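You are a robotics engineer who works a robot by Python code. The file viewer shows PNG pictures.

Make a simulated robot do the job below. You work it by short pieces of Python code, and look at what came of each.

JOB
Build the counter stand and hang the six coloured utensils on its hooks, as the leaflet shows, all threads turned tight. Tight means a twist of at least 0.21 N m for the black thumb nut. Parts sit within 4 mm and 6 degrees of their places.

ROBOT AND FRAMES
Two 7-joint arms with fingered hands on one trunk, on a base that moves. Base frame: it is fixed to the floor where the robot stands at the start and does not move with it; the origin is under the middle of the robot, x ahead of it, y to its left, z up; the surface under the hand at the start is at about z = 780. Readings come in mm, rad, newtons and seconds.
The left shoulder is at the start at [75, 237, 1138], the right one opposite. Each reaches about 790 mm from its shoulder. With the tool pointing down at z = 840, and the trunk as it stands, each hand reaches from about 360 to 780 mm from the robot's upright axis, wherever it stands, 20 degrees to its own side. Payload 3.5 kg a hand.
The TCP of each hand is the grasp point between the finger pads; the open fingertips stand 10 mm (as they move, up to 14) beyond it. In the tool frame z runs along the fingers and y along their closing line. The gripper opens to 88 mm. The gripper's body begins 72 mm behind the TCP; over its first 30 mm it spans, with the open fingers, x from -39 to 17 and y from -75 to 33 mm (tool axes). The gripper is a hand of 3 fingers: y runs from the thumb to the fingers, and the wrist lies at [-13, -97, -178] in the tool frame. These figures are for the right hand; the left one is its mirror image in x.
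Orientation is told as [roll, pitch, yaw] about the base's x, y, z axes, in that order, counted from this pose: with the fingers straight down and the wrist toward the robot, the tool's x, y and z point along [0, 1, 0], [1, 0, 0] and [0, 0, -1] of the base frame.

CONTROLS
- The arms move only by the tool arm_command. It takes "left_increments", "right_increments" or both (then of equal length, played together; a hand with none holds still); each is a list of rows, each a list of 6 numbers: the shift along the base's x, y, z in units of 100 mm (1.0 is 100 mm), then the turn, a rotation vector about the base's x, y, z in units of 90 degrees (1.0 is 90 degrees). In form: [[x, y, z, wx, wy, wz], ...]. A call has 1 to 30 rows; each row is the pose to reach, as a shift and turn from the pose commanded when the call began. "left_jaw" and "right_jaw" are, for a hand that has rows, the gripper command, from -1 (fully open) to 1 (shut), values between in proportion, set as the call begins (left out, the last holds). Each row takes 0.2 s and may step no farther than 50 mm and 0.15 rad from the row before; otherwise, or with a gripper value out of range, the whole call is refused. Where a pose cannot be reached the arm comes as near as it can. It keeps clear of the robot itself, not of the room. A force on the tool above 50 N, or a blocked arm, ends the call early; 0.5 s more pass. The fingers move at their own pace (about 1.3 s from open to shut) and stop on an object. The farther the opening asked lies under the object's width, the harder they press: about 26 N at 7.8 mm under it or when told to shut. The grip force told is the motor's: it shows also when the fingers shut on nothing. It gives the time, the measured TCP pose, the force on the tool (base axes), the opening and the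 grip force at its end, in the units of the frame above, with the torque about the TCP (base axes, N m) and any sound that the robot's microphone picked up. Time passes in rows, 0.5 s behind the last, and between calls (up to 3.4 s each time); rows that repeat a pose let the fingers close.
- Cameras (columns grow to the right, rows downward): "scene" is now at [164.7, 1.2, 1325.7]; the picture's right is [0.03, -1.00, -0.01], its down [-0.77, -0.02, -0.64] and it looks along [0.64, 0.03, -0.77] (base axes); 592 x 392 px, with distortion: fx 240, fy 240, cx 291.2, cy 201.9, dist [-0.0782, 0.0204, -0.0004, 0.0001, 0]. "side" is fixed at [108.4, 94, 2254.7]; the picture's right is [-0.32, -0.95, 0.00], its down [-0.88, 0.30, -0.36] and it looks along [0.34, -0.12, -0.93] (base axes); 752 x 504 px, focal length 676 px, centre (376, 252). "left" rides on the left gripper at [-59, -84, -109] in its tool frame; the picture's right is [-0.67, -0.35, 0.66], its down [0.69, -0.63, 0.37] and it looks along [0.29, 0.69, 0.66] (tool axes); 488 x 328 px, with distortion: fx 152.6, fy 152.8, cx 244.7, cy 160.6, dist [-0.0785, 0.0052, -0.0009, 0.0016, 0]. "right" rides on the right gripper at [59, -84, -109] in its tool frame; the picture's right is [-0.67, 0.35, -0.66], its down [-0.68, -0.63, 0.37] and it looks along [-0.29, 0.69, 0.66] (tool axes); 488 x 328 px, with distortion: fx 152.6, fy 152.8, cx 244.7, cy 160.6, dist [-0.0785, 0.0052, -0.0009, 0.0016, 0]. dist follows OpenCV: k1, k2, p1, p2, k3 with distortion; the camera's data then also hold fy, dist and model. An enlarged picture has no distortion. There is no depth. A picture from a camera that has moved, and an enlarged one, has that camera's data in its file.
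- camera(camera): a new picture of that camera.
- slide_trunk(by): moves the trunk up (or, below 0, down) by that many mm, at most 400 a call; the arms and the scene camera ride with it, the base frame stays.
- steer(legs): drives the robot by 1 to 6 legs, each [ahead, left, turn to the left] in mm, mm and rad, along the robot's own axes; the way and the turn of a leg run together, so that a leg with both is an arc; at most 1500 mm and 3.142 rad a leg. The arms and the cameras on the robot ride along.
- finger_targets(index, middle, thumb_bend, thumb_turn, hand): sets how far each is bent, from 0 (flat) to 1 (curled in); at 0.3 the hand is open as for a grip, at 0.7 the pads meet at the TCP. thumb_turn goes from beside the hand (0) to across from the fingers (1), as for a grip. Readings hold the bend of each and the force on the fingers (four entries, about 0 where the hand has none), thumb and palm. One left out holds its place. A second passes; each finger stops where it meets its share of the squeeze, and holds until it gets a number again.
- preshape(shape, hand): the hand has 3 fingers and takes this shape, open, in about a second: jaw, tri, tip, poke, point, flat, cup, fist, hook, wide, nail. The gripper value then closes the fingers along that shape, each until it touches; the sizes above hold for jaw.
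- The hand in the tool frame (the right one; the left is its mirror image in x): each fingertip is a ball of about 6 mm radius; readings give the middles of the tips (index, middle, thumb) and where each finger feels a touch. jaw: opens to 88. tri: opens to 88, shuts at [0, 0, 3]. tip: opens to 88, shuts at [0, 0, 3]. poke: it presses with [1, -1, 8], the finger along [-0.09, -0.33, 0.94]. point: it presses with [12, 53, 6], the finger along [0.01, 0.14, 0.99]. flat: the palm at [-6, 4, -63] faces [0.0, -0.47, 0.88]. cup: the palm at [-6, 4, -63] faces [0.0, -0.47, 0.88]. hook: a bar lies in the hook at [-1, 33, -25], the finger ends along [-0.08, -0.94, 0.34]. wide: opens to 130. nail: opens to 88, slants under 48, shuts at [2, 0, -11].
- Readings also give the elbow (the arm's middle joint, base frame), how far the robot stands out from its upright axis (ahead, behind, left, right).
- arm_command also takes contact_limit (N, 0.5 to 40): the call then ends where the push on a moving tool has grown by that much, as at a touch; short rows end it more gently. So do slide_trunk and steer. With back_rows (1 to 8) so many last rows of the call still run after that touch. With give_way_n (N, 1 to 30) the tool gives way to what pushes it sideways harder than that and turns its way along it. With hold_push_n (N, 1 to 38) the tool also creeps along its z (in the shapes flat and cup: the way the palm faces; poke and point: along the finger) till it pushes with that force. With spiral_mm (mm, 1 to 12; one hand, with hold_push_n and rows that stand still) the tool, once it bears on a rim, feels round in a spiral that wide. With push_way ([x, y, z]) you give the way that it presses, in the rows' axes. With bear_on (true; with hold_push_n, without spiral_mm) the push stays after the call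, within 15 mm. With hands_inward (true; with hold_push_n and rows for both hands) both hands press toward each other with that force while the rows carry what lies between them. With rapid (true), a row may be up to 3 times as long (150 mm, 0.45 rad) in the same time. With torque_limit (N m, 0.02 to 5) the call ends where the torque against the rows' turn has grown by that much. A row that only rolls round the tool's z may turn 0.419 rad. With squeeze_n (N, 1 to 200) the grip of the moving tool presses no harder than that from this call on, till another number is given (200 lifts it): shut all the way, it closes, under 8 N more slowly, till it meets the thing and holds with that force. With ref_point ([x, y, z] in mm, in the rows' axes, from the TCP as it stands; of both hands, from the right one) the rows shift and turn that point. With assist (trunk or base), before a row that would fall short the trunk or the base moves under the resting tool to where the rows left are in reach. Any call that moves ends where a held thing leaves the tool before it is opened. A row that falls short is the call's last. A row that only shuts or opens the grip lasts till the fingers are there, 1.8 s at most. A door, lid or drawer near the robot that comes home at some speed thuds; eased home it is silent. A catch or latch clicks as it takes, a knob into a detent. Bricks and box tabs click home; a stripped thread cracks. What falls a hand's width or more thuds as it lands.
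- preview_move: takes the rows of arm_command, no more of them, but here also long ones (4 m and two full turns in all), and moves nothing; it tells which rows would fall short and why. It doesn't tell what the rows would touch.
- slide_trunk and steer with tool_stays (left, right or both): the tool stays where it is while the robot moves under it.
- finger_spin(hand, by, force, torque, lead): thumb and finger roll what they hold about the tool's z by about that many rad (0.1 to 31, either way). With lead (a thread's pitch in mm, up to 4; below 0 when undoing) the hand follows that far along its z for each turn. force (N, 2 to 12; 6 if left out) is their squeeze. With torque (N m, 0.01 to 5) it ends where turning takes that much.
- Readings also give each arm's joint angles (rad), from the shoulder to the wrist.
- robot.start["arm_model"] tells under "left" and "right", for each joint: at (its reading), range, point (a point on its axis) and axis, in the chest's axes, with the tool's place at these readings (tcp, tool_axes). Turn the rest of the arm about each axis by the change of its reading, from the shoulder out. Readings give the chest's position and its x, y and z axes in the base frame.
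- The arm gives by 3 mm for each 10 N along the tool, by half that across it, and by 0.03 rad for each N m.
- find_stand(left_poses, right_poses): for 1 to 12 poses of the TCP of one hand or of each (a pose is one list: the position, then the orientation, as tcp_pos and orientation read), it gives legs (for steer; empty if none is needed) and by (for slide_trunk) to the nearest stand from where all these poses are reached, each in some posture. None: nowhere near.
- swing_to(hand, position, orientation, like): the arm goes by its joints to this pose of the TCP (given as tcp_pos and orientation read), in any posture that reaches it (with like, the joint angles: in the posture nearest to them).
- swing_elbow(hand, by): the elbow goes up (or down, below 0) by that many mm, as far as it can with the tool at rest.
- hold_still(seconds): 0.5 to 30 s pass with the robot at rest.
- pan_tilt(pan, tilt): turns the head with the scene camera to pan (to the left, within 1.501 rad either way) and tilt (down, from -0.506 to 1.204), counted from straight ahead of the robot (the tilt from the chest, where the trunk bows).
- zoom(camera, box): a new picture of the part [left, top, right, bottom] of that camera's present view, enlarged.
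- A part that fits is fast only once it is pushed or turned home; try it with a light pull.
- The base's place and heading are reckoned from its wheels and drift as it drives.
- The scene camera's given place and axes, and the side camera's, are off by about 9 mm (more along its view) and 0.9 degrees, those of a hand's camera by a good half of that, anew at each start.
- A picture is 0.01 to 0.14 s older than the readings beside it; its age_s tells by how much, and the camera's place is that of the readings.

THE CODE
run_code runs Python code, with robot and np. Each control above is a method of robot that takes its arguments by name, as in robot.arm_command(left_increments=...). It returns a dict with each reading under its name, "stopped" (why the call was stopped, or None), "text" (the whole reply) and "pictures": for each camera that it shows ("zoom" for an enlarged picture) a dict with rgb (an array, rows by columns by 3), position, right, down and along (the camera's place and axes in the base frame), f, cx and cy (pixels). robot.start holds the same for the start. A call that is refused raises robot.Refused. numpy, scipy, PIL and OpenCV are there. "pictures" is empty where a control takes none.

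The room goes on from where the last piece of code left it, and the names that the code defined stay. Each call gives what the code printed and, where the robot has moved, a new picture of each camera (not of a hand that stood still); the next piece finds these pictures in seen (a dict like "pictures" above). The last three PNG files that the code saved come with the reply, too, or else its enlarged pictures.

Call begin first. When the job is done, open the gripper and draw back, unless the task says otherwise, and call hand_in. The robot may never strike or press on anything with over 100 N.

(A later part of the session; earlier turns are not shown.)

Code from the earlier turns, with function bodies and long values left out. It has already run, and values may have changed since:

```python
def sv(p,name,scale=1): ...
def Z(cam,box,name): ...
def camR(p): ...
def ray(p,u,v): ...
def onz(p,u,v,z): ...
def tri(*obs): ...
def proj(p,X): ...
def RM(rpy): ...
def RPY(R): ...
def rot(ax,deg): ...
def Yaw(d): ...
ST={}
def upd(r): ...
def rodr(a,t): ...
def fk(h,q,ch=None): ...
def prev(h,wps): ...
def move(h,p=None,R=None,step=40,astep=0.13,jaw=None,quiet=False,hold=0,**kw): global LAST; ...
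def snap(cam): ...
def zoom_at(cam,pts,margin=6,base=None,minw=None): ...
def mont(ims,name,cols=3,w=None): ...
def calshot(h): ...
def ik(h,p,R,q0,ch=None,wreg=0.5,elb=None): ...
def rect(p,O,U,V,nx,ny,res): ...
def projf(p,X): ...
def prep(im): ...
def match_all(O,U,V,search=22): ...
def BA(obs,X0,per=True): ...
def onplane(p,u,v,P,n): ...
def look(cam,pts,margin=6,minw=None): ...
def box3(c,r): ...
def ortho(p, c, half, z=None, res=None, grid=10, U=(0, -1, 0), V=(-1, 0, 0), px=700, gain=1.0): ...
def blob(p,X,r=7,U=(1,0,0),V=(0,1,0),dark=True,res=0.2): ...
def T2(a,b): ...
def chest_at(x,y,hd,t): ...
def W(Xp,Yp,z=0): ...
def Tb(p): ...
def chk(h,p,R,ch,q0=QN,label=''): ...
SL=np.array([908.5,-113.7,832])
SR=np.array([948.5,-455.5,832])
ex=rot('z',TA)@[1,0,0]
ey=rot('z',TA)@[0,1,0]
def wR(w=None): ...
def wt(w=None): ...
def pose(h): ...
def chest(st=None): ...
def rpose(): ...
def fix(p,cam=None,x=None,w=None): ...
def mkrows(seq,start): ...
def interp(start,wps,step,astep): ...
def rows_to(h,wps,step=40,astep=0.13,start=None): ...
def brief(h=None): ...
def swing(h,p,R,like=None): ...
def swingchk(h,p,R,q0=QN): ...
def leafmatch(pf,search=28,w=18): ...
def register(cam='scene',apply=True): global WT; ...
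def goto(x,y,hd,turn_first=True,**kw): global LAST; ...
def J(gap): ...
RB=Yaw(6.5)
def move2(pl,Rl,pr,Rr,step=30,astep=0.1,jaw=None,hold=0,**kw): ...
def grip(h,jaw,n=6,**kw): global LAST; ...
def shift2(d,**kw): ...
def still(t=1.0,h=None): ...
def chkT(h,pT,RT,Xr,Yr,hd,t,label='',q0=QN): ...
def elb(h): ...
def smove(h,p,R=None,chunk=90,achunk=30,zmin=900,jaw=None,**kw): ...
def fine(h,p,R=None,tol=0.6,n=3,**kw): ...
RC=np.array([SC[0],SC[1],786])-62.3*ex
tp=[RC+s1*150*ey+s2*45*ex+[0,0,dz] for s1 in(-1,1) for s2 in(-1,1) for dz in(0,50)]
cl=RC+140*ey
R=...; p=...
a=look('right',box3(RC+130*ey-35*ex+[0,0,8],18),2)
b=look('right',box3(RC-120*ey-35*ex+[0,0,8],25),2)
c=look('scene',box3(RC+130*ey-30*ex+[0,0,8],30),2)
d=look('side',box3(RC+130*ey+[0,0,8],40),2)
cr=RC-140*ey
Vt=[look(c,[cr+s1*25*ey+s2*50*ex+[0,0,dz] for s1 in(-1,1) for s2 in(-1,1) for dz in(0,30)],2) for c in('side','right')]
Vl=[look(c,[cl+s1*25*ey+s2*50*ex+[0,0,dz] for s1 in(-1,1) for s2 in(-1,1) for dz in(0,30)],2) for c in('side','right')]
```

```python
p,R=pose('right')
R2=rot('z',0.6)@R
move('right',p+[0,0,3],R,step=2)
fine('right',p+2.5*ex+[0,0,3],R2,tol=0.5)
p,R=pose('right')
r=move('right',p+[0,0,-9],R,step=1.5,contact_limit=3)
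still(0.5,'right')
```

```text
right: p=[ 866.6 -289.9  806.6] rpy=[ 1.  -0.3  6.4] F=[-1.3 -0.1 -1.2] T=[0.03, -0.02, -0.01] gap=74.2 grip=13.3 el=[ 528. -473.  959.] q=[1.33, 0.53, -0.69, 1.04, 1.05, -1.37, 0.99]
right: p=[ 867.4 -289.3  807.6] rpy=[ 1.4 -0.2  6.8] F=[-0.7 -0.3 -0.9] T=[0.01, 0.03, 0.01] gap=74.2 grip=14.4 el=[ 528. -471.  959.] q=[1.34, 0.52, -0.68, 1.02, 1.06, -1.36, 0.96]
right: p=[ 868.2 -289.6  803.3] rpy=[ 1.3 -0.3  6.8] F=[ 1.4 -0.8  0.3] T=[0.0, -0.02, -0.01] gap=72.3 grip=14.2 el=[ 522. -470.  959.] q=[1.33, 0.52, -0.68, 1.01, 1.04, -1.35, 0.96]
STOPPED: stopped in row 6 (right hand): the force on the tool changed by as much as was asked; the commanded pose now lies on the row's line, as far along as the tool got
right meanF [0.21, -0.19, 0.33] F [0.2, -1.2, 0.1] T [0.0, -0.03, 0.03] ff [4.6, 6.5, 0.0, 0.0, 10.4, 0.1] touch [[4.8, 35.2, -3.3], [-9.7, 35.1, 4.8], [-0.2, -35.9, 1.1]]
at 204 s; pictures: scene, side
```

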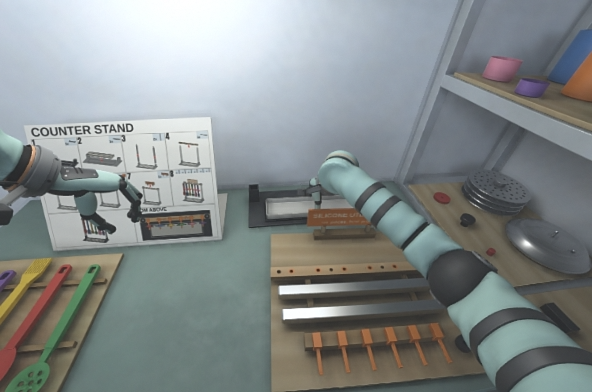

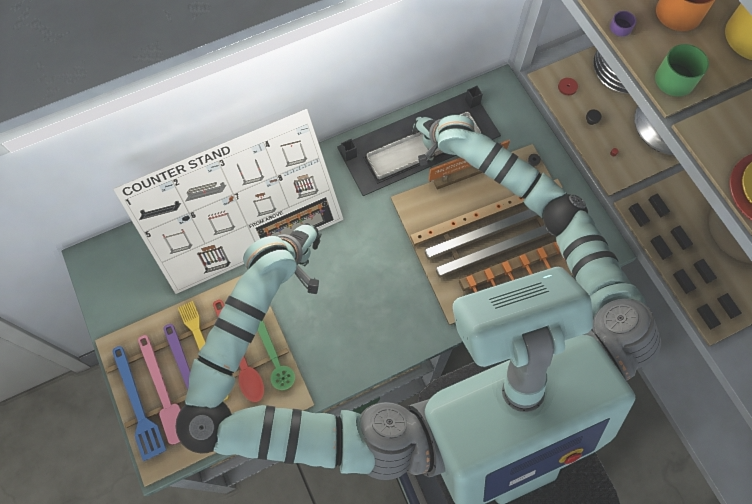

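```python
p,R=pose('right')
r=move('right',p+[0,0,-3],R,step=1,contact_limit=4)
still(0.5,'right')
grip('right',J(84),4)
p,R=pose('right'); move('right',p+[0,0,40],R,step=10,contact_limit=4)
smove('right',[850,-330,900],Yaw(6.5))
smove('right',[760,-330,985],Yaw(6.5))
upd(robot.hold_still(seconds=0.5))
Vt=[look(c,tp,4) for c in('side','scene','right')]
mont([ortho(q,[RC[0],RC[1],805.6],(170,55),px=1360,grid=10,U=-ey,V=-ex,gain=1.5) for q in Vt],'a.png',1)
```

```text
right: p=[ 868.6 -289.2  803.1] rpy=[ 1.3 -0.6  6.7] F=[0.8 0.3 0.4] T=[0.0, -0.05, 0.01] gap=73.8 grip=13.8 el=[ 526. -470.  957.] q=[1.33, 0.52, -0.69, 1.02, 1.04, -1.34, 0.96]
STOPPED: stopped in row 3 (right hand): the force on the tool changed by as much as was asked; the commanded pose now lies on the row's line, as far along as the tool got
right meanF [0.39, 0.44, 0.67] F [1.1, 0.5, 1.5] T [-0.01, -0.12, -0.01] ff [4.7, 8.2, 0.1, 0.0, 10.5, 0.1] touch [[5.2, 35.1, -3.8], [-9.2, 35.9, 6.4], [0.7, -36.0, 0.9]]
right: p=[ 869.6 -290.3  802.2] rpy=[ 1.2 -0.1  6.8] F=[ 0.3 -0.5  0.1] T=[-0.04, 0.0, -0.02] gap=79.5 grip=0.2 el=[ 528. -473.  958.] q=[1.33, 0.52, -0.69, 1.01, 1.04, -1.35, 0.96]
   tips [[5.3, 46.7, 3.1], [-10.4, 47.5, 2.5], [0.1, -48.1, 1.7]] ff [0.0, 0.0, 0.0, 0.0, 0.0, 0.1] []
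right: p=[ 866.9 -289.7  844.5] rpy=[ 1.2 -0.2  6.8] F=[-0.1  0.2 -0.4] T=[0.01, 0.03, 0.04] gap=79.2 grip=0.1 el=[ 531. -471.  975.] q=[1.38, 0.54, -0.65, 1.06, 1.1, -1.46, 0.99]
right: p=[ 851.3 -330.2  898.9] rpy=[-0.1 -0.2  6.8] F=[ 1.   0.4 -0.8] T=[-0.01, 0.03, -0.01] gap=79.2 grip=0.0 el=[ 524. -511.  990.] q=[1.37, 0.67, -0.58, 1.24, 1.24, -1.66, 1.04]
right: p=[ 758.7 -329.7  984.9] rpy=[-0.2 -0.1  6.8] F=[-0.4  0.2 -0.3] T=[-0.04, 0.01, 0.01] gap=79.2 grip=0.1 el=[ 518. -557. 1022.] q=[1.4, 0.86, -0.56, 1.69, 1.6, -2.08, 1.49]
at 213 s; pictures: scene, right, side, a.png
```

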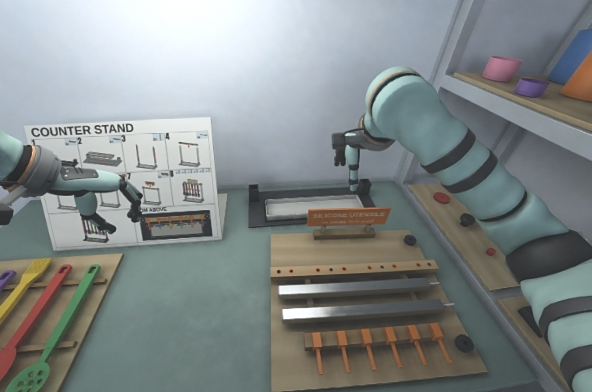

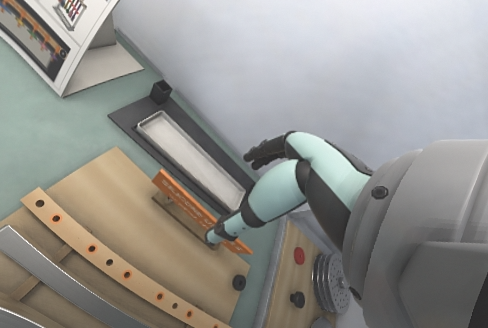

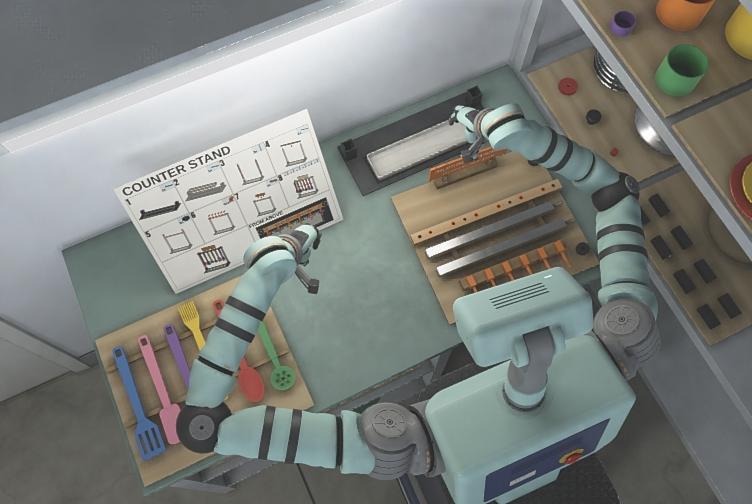

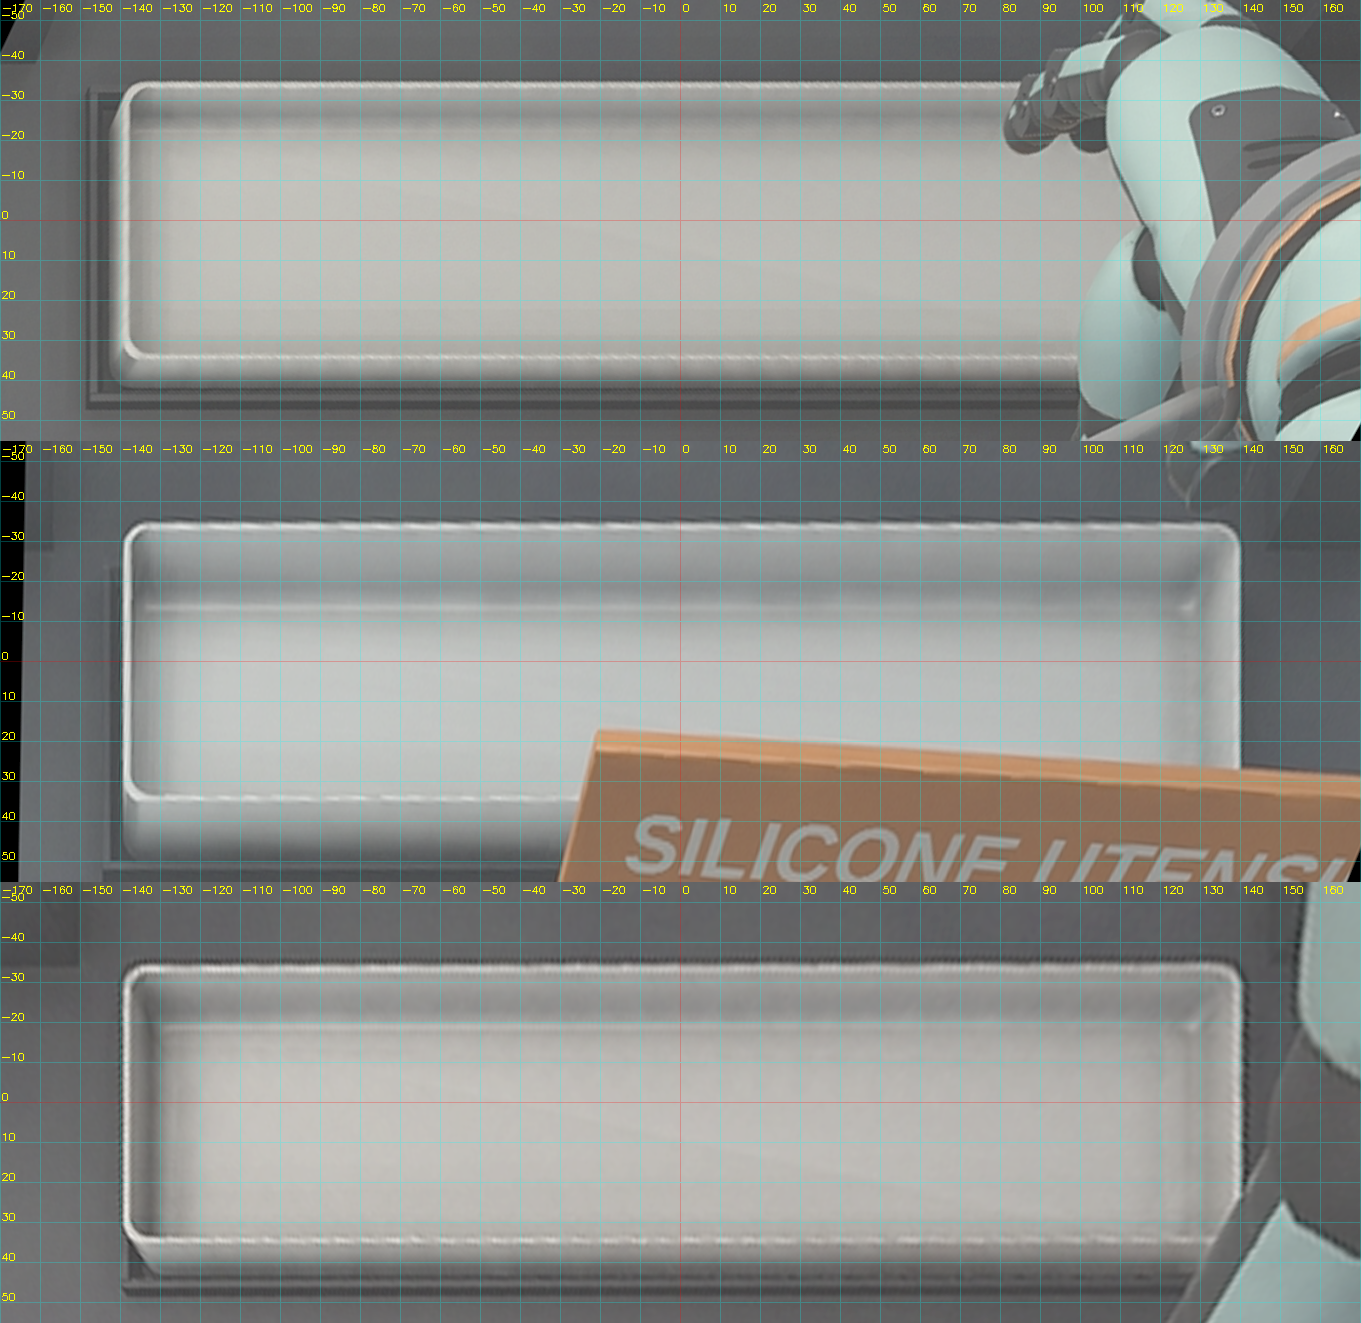

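```python
SL=SL-1.0*ex; SR=SR-1.5*ex
smove('right',[870,-420,960],RB,jaw=J(55))
smove('left',[720,-90,1000],RB,jaw=J(55))
smove('left',[840,-122,950],RB)
r=upd(robot.slide_trunk(by=-55,tool_stays='both')); print(r['stopped'])
move2(SL+[0,0,35],RB,SR+[0,0,35],RB,step=25,contact_limit=8)
r=move2(SL+[0,0,-18]-1*ey,RB,SR+[0,0,-18]+1*ey,RB,step=10,contact_limit=8)
if not r['stopped']: grip('both',1.0,8,squeeze_n=200)
```

```text
right: p=[ 871.3 -420.9  962.2] rpy=[ 0.4 -0.1  6.3] F=[-0.1  0.1  0. ] T=[0.04, 0.0, -0.01] gap=56.1 grip=0.0 el=[ 526. -537. 1026.] q=[1.44, 0.79, -0.46, 1.1, 1.37, -1.71, 0.84]
left: p=[ 718.6  -91.  1000. ] rpy=[-0.2 -0.2  6.7] F=[-0.6  0.9 -0.3] T=[0.03, -0.02, 0.02] gap=53.3 grip=0.2 el=[ 479.  161. 1147.] q=[1.93, 0.89, -1.25, 1.69, 1.75, -1.78, 1.85]
left: p=[ 839.2 -123.   949.2] rpy=[0.  0.2 6.3] F=[ 0.6  0.5 -0.2] T=[0.02, -0.01, 0.02] gap=53.3 grip=0.0 el=[ 516.   62. 1100.] q=[1.86, 0.49, -1.22, 0.95, 1.52, -1.52, 1.39]
None
left: p=[ 912.1 -116.   863.1] rpy=[-0.1  0.   6.2] F=[0.6 0.4 1. ] T=[0.04, -0.01, 0.0] gap=53.3 grip=0.1 el=[ 541.   -9. 1023.] q=[1.98, 0.29, -1.16, 0.41, 1.47, -1.33, 1.03]
right: p=[ 948.1 -455.3  865.2] rpy=[ 0.  -0.1  6.3] F=[0.4 0.4 0.2] T=[0.01, -0.02, 0.02] gap=56.1 grip=0.1 el=[ 568. -497.  983.] q=[1.66, 0.72, -0.45, 0.61, 1.25, -1.44, 0.45]
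left: p=[ 902.5 -113.1  816.9] rpy=[0.1 0.  6.7] F=[-0.5  0.   1.1] T=[0.01, 0.04, 0.03] gap=53.3 grip=0.0 el=[543.  23. 995.] q=[1.87, 0.36, -1.2, 0.62, 1.39, -1.31, 1.16]
right: p=[ 946.1 -453.1  813.6] rpy=[-0.1  0.1  6.8] F=[-0.5 -0.2 -1.1] T=[0.01, 0.03, -0.03] gap=56.1 grip=0.1 el=[ 565. -503.  956.] q=[1.56, 0.7, -0.46, 0.65, 1.22, -1.35, 0.43]
left: p=[ 902.7 -113.   816.5] rpy=[0.1 0.1 6.7] F=[-1.1  0.8  0.9] T=[0.03, 0.0, 0.01] gap=25.2 grip=26.2 el=[543.  23. 995.] q=[1.87, 0.36, -1.2, 0.63, 1.39, -1.31, 1.17]
   tips [[-5.8, 24.6, 2.9], [9.2, 25.1, 2.8], [0.0, -9.8, 2.5]] ff [15.3, 7.9, 0.1, 0.0, 24.1, 0.0] [('left_touch', [[-6.0, 22.8, 2.9], [8.6, 22.1, 3.3], [0.3, -6.4, 1.8]])]
right: p=[ 946.7 -454.   813.2] rpy=[-0.1  0.1  6.9] F=[-1.4  0.6 -2.4] T=[-0.02, -0.02, -0.04] gap=23.4 grip=26.0 el=[ 563. -504.  954.] q=[1.56, 0.71, -0.46, 0.65, 1.22, -1.35, 0.43]
   tips [[3.7, 20.2, 3.5], [-8.7, 20.6, 2.8], [0.5, -14.6, 2.1]] ff [14.8, 7.9, 0.1, 0.0, 24.5, 0.0] [('right_touch', [[3.6, 16.8, 2.7], [-8.6, 17.5, 2.8], [0.1, -10.6, 2.3]])]
at 236 s; pictures: scene, right, left, side
```

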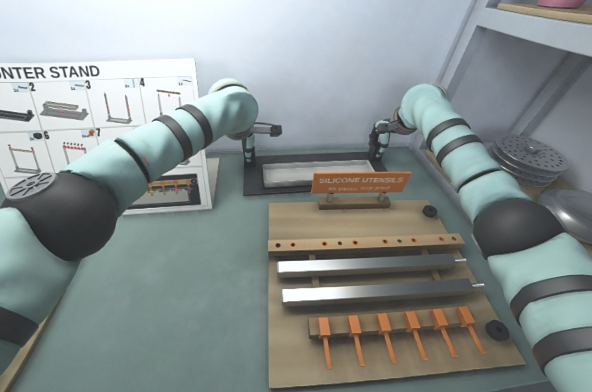

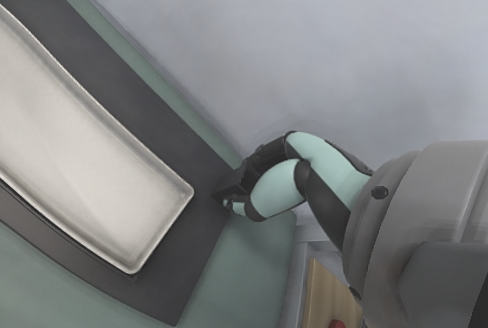

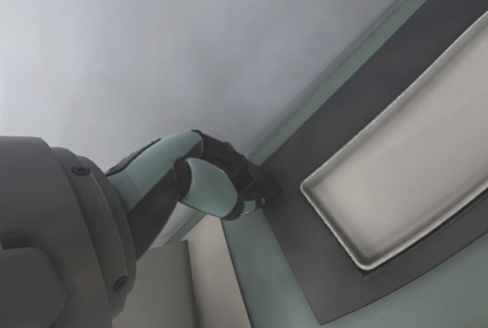

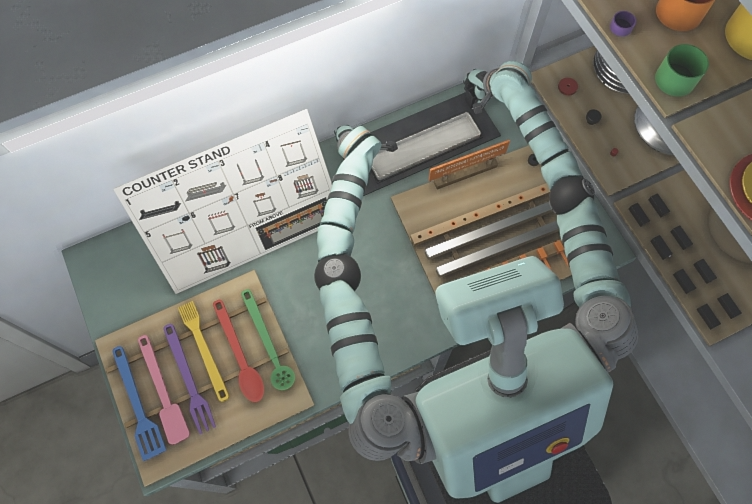

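```python
(pl,Rl),(pr,Rr)=pose('left'),pose('right')
Q=rot('z',-2.7); piv=pl.copy(); d=-22*ex+[0,0,2]
r=move2(pl+d,Q@Rl,piv+Q@(pr-piv)+d,Q@Rr,step=4,contact_limit=25)
shift2([0,0,-2],step=2)
grip('both',J(54),5)
shift2([0,0,55],step=15,contact_limit=8)
move2([820,-110,930],RB,[860,-430,950],RB)
upd(robot.hold_still(seconds=0.5))
SL2=SL-22*ex; SR2=SL2+Q@(SR-SL)
a=look('left',box3(SL2,30));b=look('right',box3(SR2,30)); c=look('side',box3(SL2,30)); d=look('side',box3(SR2,30))
e1=rot('z',3.8)@[1,0,0]; e2=rot('z',3.8)@[0,1,0]
mont([ortho(q,P,30,px=480,gain=1.8,U=-e2,V=-e1,grid=5) for q,P in((a,SL2),(b,SR2),(c,SL2),(d,SR2))],'a.png',2); print(SL2,SR2)
```

```text
left: p=[ 881.5 -114.7  816.7] rpy=[ 0.3 -0.1  4. ] F=[ 6.1 -1.6 -1.3] T=[0.01, -0.02, -0.08] gap=26.7 grip=26.0 el=[547.  65. 998.] q=[1.86, 0.5, -1.25, 0.92, 1.41, -1.36, 1.3]
right: p=[ 911.8 -456.9  814.3] rpy=[ 0.  -0.2  4.3] F=[ 4.8  0.8 -1.4] T=[0.03, 0.01, 0.05] gap=23.9 grip=26.4 el=[ 538. -549.  920.] q=[1.38, 0.82, -0.43, 1.07, 1.25, -1.52, 0.72]
left: p=[ 881.4 -114.6  816.5] rpy=[ 0.2 -0.1  4. ] F=[ 5.8 -1.7  0.5] T=[-0.01, -0.05, -0.06] gap=26.7 grip=25.9 el=[544.  65. 997.] q=[1.85, 0.49, -1.25, 0.91, 1.41, -1.36, 1.3]
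right: p=[ 911.7 -457.   814. ] rpy=[ 0.2 -0.2  4.3] F=[7.6 1.8 0.1] T=[0.02, -0.02, 0.08] gap=23.9 grip=26.5 el=[ 538. -551.  922.] q=[1.38, 0.82, -0.43, 1.06, 1.25, -1.51, 0.72]
left: p=[ 881.7 -113.1  817.9] rpy=[0.2 0.1 4. ] F=[0.3 0.4 0.2] T=[0.0, 0.01, 0.01] gap=56.2 grip=0.0 el=[542.  58. 997.] q=[1.85, 0.48, -1.24, 0.88, 1.42, -1.35, 1.28]
   tips [[-4.7, 32.8, 3.2], [8.9, 34.0, 3.1], [-0.2, -33.0, 2.6]] ff [0.0, 0.0, 0.0, 0.0, 0.0, 0.0] []
right: p=[ 912.1 -456.8  812.7] rpy=[ 0.2 -0.2  4.2] F=[ 1.3  0.  -0.3] T=[-0.03, -0.01, -0.03] gap=56.3 grip=0.1 el=[ 542. -548.  923.] q=[1.4, 0.81, -0.43, 1.03, 1.24, -1.5, 0.7]
   tips [[4.5, 32.6, 4.2], [-8.9, 33.9, 4.2], [0.2, -34.5, 3.5]] ff [0.1, 0.1, 0.1, 0.0, 0.0, 0.0] []
left: p=[ 882.1 -115.2  871.5] rpy=[0.2 0.1 4. ] F=[-0.3 -0.2 -0.1] T=[0.03, 0.03, 0.02] gap=56.2 grip=0.1 el=[ 545.   56. 1026.] q=[1.93, 0.49, -1.19, 0.87, 1.49, -1.46, 1.26]
right: p=[ 909.8 -459.   868.8] rpy=[ 0.2 -0.2  4.3] F=[0.8 0.2 0.2] T=[-0.01, -0.03, 0.0] gap=56.3 grip=0.0 el=[ 548. -547.  945.] q=[1.48, 0.84, -0.41, 1.03, 1.31, -1.63, 0.74]
left: p=[ 819.8 -109.   929.6] rpy=[0.1 0.2 6.5] F=[0.4 0.4 1.1] T=[-0.01, 0.01, -0.02] gap=56.1 grip=0.0 el=[ 531.  107. 1062.] q=[2.01, 0.7, -1.21, 1.28, 1.66, -1.71, 1.59]
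right: p=[ 859.5 -430.5  950.4] rpy=[0.  0.2 6.1] F=[0.3 0.1 0.1] T=[0.0, -0.01, -0.02] gap=56.4 grip=0.1 el=[ 545. -561.  971.] q=[1.55, 0.92, -0.39, 1.29, 1.54, -1.97, 1.02]
[ 885.6 -116.3  832. ] [ 909.  -459.6  832. ]
at 247 s; pictures: scene, right, left, side, a.png
```

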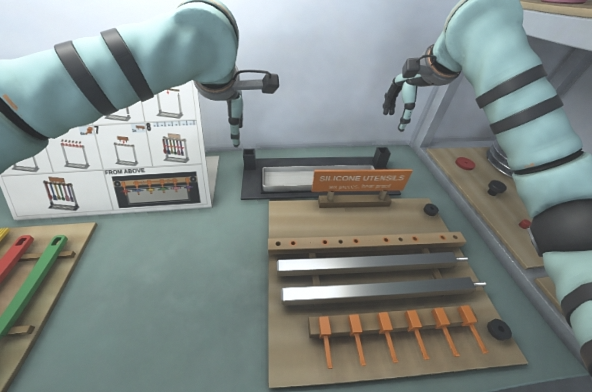

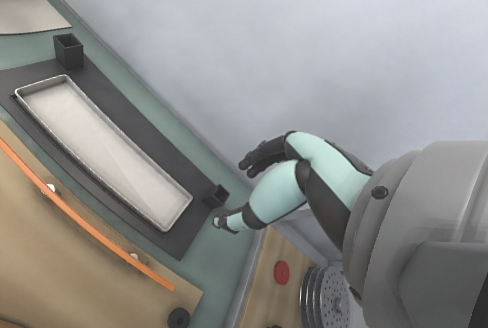

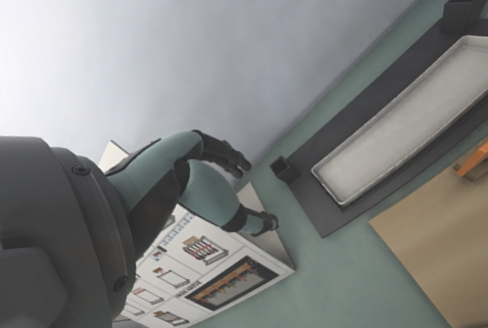

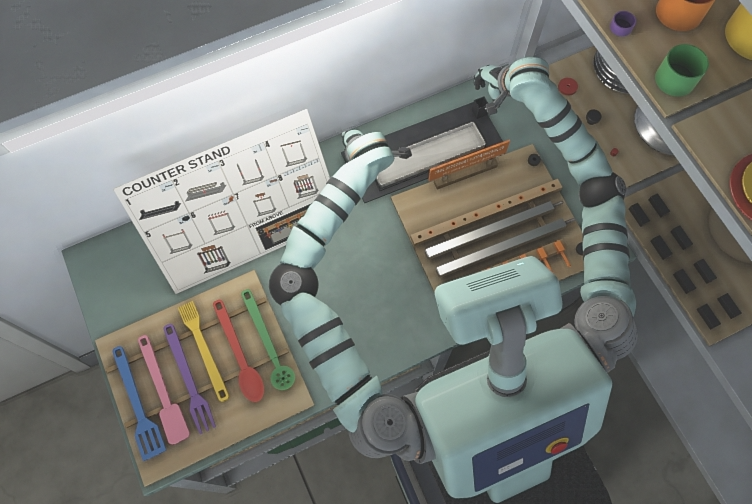

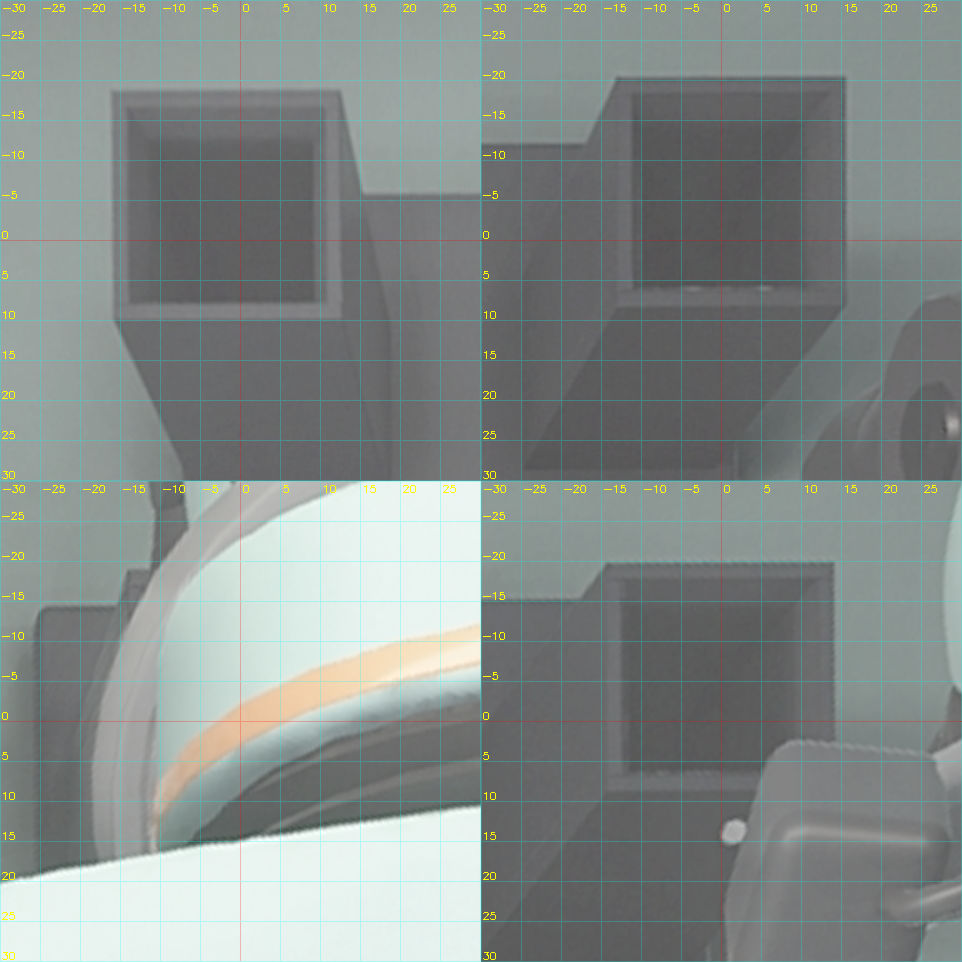

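```python
SL=np.array([890,-116.0,832]); SR=np.array([914.6,-459.2,832]); SY=4.1
e1=rot('z',SY)@[1,0,0]; e2=rot('z',SY)@[0,1,0]; SC=(SL+SR)/2
move2([760,-110,1000],RB,[820,-380,1000],RB)
r=upd(robot.slide_trunk(by=120,tool_stays='both')); print(r['stopped'],ST['trunk travel left (down, up)'])
goto(-10,-200,4); goto(-10,-40,4)
brief()
upd(robot.pan_tilt(pan=-1.5,tilt=0.6)); sv(snap('scene'),'a.png',2)
upd(robot.pan_tilt(pan=1.5,tilt=0.6)); sv(snap('scene'),'b.png',1.5)
upd(robot.pan_tilt(pan=0,tilt=0.6))
```

```text
left: p=[ 757.5 -110.9  998.8] rpy=[ 0.2 -0.2  6.5] F=[-0.5  0.6  0. ] T=[0.01, 0.0, 0.02] gap=56.1 grip=0.1 el=[ 513.  130. 1108.] q=[2.15, 0.82, -1.21, 1.5, 1.88, -1.91, 1.8]
right: p=[ 820.1 -380.1 1000.1] rpy=[-0.1  0.1  6.7] F=[-0.4 -0.6 -0.4] T=[0.0, -0.02, 0.01] gap=56.4 grip=0.1 el=[ 552. -551. 1006.] q=[1.67, 0.92, -0.46, 1.43, 1.72, -2.17, 1.3]
None [-211.0, 244.0]
robot [  -6.4 -199.9    4.1] None [742.0, 262.0, 357.0, 441.0]
robot [-12.8 -40.1   4.3] None [742.0, 262.0, 357.0, 441.0]
left: p=[621.6  52.3 999.6] rpy=[ 0.  -0.2  6.8] F=[0.4 0.1 0.4] T=[0.02, 0.01, -0.01] gap=56.1 grip=0.1 el=[ 338.  280. 1175.] q=[1.73, 0.66, -1.3, 1.37, 1.52, -1.56, 1.66]
right: p=[ 685.  -214.2 1000.6] rpy=[-0.   0.1  6.9] F=[-0.2  0.   0.2] T=[0.02, 0.04, 0.0] gap=56.4 grip=0.0 el=[ 356. -379. 1073.] q=[1.28, 0.74, -0.53, 1.28, 1.33, -1.72, 1.0]
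at 263 s; pictures: scene, right, left, side, a.png, b.png
```

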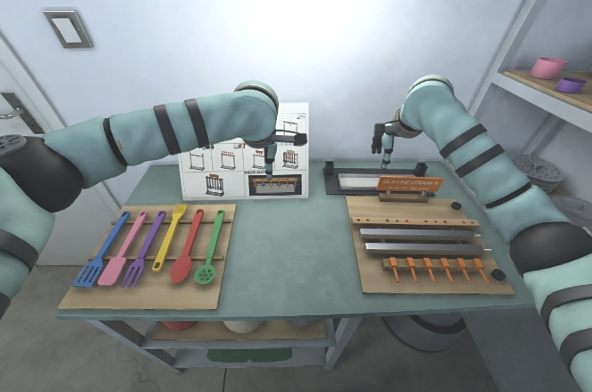

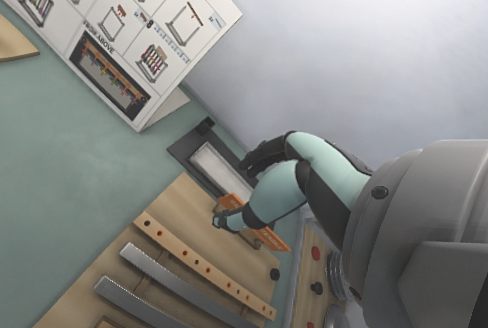

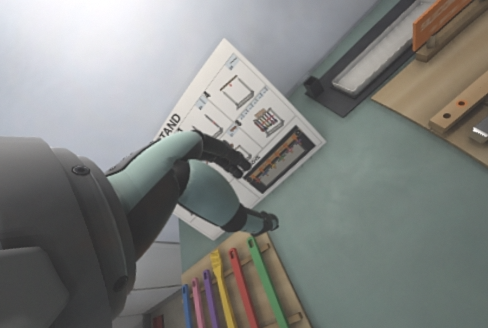

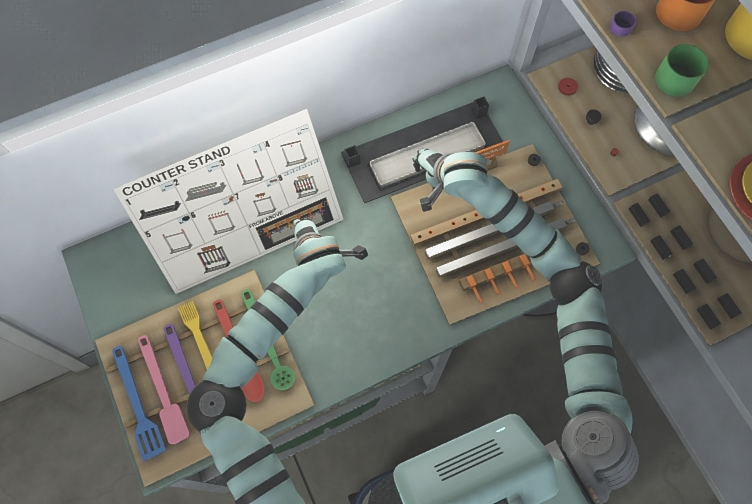

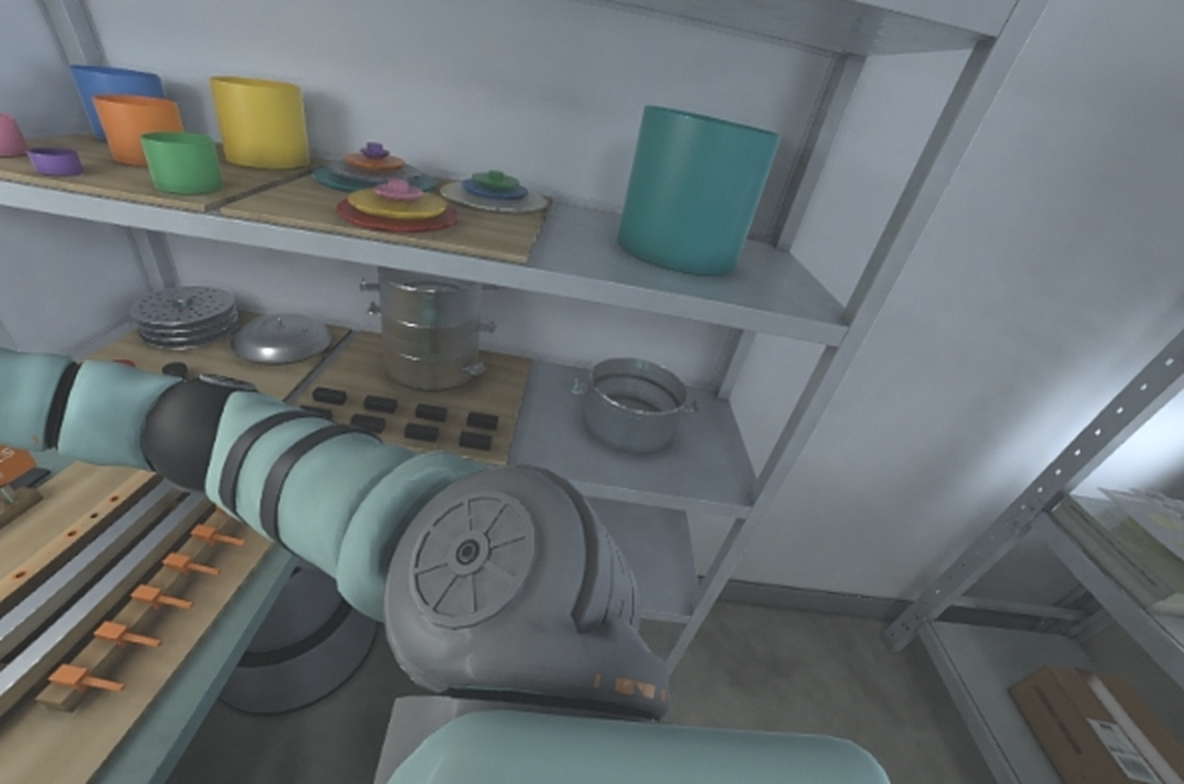

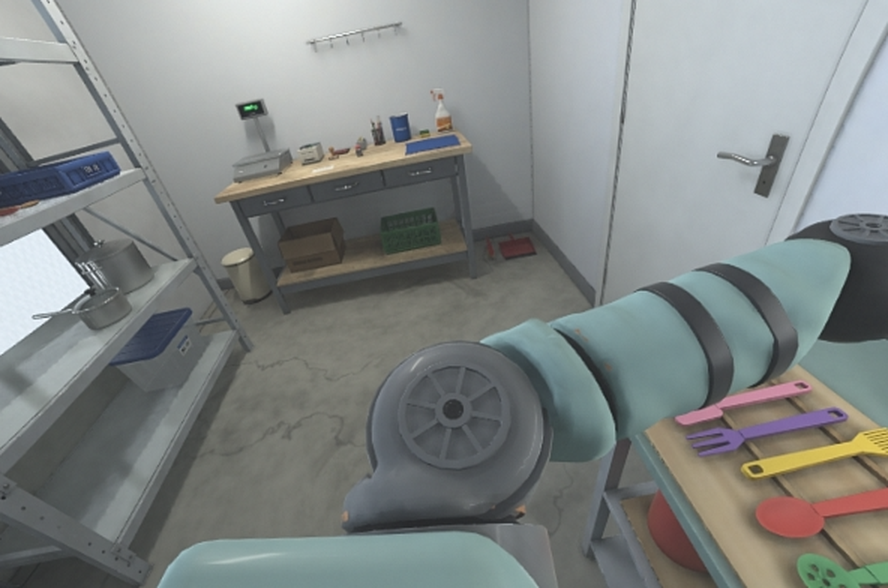

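```python
upd(robot.pan_tilt(pan=-1.5,tilt=0.6)); pr_=fix(snap('scene'),'scene')
upd(robot.pan_tilt(pan=1.5,tilt=0.6)); pl_=fix(snap('scene'),'scene')
upd(robot.pan_tilt(pan=0,tilt=0.6))
print('rack right foot',Tb(onz(pr_,897/2,648/2,0)),'rack low shelf edge',Tb(onz(pr_,990/2,783/2,100)),Tb(onz(pr_,922/2,625/2,100)))
print('shelf end post z780',Tb(onz(pr_,757/2,505/2,780)),'upper',Tb(onz(pr_,850/2,325/2,1125)),Tb(onz(pr_,0,185/2,1125)))
print('left racks',Tb(onz(pl_,250/1.5,352/1.5,0)),Tb(onz(pl_,140/1.5,578/1.5,0)))
print('table leg left',Tb(onz(pl_,588/1.5,553/1.5,0)))
```

```text
rack right foot [-1192.5  -968.4     0. ] rack low shelf edge [-1184.5  -563.4   100. ] [-1237.   -998.3   100. ]
shelf end post z780 [-323.  -735.9  780. ] upper [-329.8 -755.5 1125. ] [ 795.1 -727.7 1125. ]
left racks [-1173.7  1826.4     0. ] [-1192.6   592.9     0. ]
table leg left [395.  456.4   0. ]
at 270 s; pictures: scene, side
```

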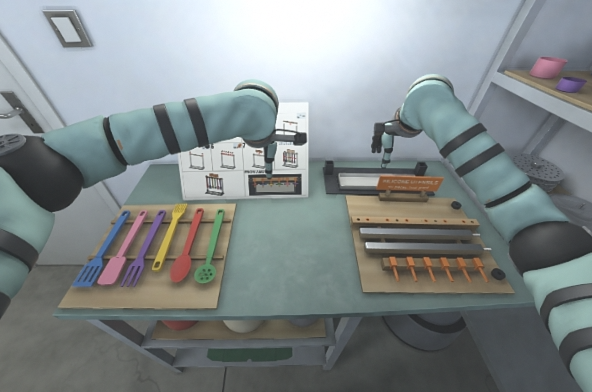

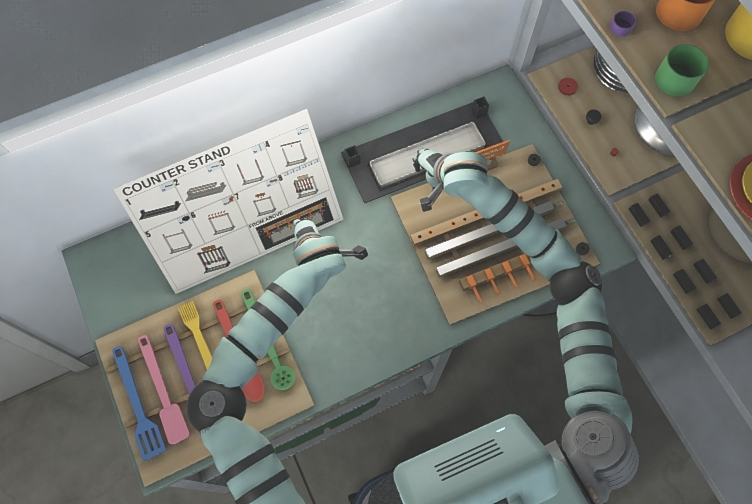

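```python
goto(-330,60,4)
def rel(P):
    c=rpose(); return rot('z',-c[2])@(np.array(P)-[c[0],c[1],0])
for q in ([-0.3,0.15,0,0.7,1.2,-0.6,0.5],[-0.45,0.2,0,0.9,1.4,-0.7,0.5],[-0.45,0.2,0.2,0.9,1.0,-0.7,0.5],[-0.5,0.25,0,1.0,1.5,-0.9,0.0]):
    P,Q,pts,_=fk('right',q); print(q,'tcp',rel(P).round(),'el',rel(pts[3]).round(),'wr',rel(pts[5]).round(),'cam',rel(P+Q@[59,-84,-109]).round(),np.degrees(RPY(Q)))
```

```text
robot [-332.4   56.7    4.4] None [741.0, 265.0, 358.0, 441.0]
[-0.3, 0.15, 0, 0.7, 1.2, -0.6, 0.5] tcp [ -10. -245.  386.] el [ -53. -284.  850.] wr [ -12. -331.  570.] cam [  51. -269.  521.] [  3.7  52.9 -70.8]
[-0.45, 0.2, 0, 0.9, 1.4, -0.7, 0.5] tcp [ -20. -258.  421.] el [ -97. -294.  873.] wr [ -41. -355.  598.] cam [  30. -298.  556.] [ 10.   56.  -71.6]
[-0.45, 0.2, 0.2, 0.9, 1.0, -0.7, 0.5] tcp [ -55. -345.  415.] el [ -98. -300.  874.] wr [ -45. -400.  610.] cam [   9. -341.  550.] [ -2.1  44.6 -69.2]
[-0.5, 0.25, 0, 1.0, 1.5, -0.9, 0.0] tcp [ -44. -259.  450.] el [-111. -307.  884.] wr [ -41. -377.  615.] cam [  -4. -287.  592.] [ 31.6  52.8 -22.7]
at 273 s; pictures: scene, right, left, side
```

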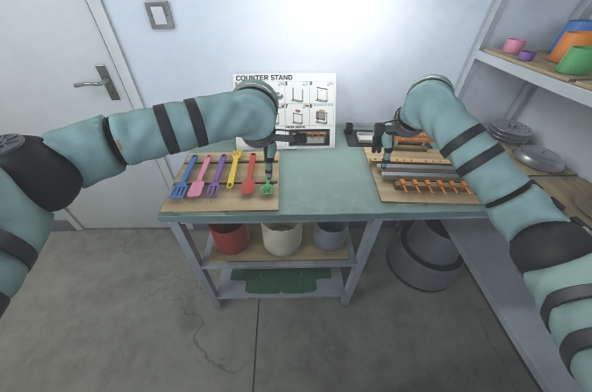

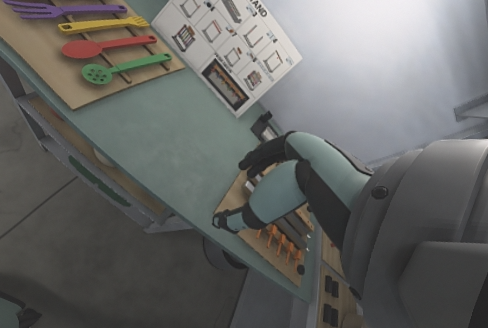

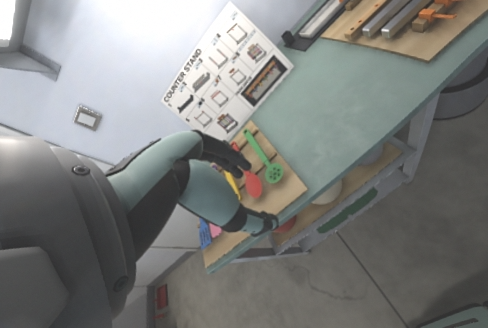

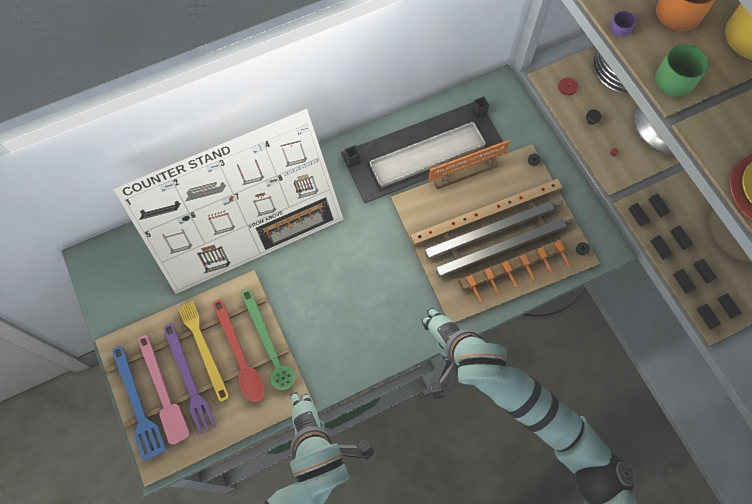

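```python
def absP(P):
    c=rpose(); return rot('z',c[2])@np.array(P,float)+[c[0],c[1],0]
def absR(R): return rot('z',rpose()[2])@R
wps=[([450,-350,900],Yaw(0)),([250,-380,720],rot('y',15)@Yaw(0)),([40,-345,560],rot('y',25)@Yaw(0))]
print(prev('right',[(absP(p),absR(R)) for p,R in wps]))
for p,R in wps:
    r=move('right',absP(p),absR(R),jaw=J(20))
    if r['stopped']: break
print(ST['stands out'],rel(elb('right')))
```

```text
every row is in reach
right fingertips at the last pose, as now bent (base frame): [[-237.0, -274.0, 541.0], [-235.0, -288.0, 541.0], [-297.0, -284.0, 570.0]]
right: p=[ 145.7 -257.7  899.9] rpy=[ 0.1 -0.1  4.6] F=[-0.6 -0.3  0.3] T=[-0.01, -0.01, 0.02] gap=19.1 grip=0.1 el=[-173. -460. 1046.] q=[0.26, 1.3, -0.11, 2.2, 1.32, -1.46, 1.18]
right: p=[ -53.  -302.7  718.1] rpy=[-0.2 15.1  4.1] F=[0.  0.3 0.7] T=[0.03, -0.01, -0.03] gap=19.1 grip=0.1 el=[-334. -452. 1020.] q=[-0.48, 1.11, -0.07, 2.27, 0.9, -1.13, 0.94]
right: p=[-266.8 -284.4  562.3] rpy=[-0.1 24.9  4.2] F=[ 0.9  0.4 -0.2] T=[-0.01, 0.0, -0.01] gap=19.1 grip=0.0 el=[-451. -377.  989.] q=[-0.74, 0.75, -0.36, 1.91, 0.34, -0.7, 0.7]
[698.0, 265.0, 355.0, 493.0] [-151.1 -423.3  989.2]
at 280 s; pictures: scene, right, side
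```

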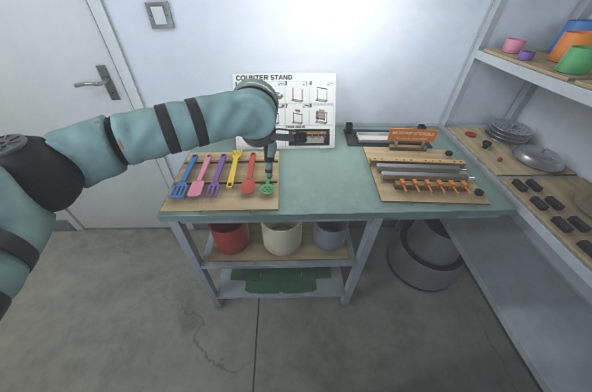

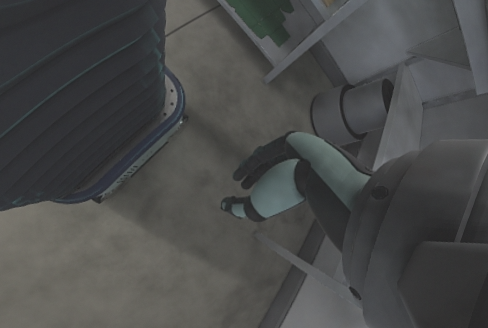

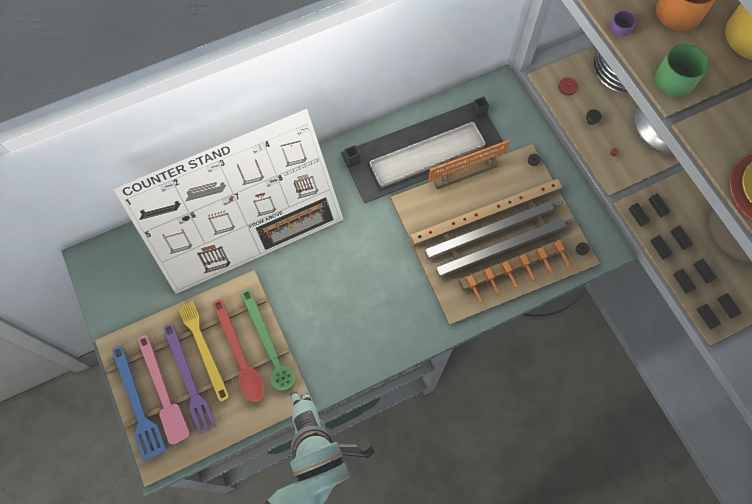

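```python
upd(robot.swing_elbow(hand='right',by=-70)); print(ST['stands out'],rel(elb('right')))
TRk=[(0,chest())]
for by in (80,80,75):
    upd(robot.slide_trunk(by=by)); c,C=chest(); print(ST['trunk travel left (down, up)'],rel(c),np.degrees(np.arcsin(-C[2,0])),rel(fk('left',ST['left_joint angles'])[2][1]))
    TRk.append((-213-ST['trunk travel left (down, up)'][0],rel(c),np.degrees(np.arcsin(-C[2,0]))))
upd(robot.slide_trunk(by=-175)); print(ST['trunk travel left (down, up)'],ST['stands out']); brief()
```

```text
[698.0, 265.0, 356.0, 413.0] [-164.5 -199.8  917.7]
[-290.0, 164.0] [  -6.9   -3.8 1214.4] 4.255257600901181 [  51.1  232.9 1228.6]
[-370.0, 84.0] [ -23.2   -2.8 1296.2] 1.203299823365147 [  33.5  234.7 1310.7]
[-445.0, 9.0] [ -28.1   -2.2 1372.1] 0.07448453434682757 [  27.8  235.9 1385.9]
[-270.0, 184.0] [697.0, 265.0, 312.0, 458.0]
left: p=[ 300.4  151.8 1061.1] rpy=[ 0.2 -0.2  6.8] F=[-0.6  0.   0.7] T=[0.0, 0.03, 0.0] gap=56.1 grip=0.0 el=[ -21.  235. 1079.] q=[1.22, -0.06, 0.01, 1.21, 0.55, -2.05, 1.06]
right: p=[-268.  -284.9  621.8] rpy=[-0.2 25.   4.1] F=[ 0.4 -0.4 -0.1] T=[-0.02, 0.01, 0.0] gap=19.1 grip=0.1 el=[-477. -345. 1031.] q=[-0.78, 0.62, -0.26, 1.89, 0.48, -0.79, 0.48]
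at 289 s; pictures: scene, right, left, side
```

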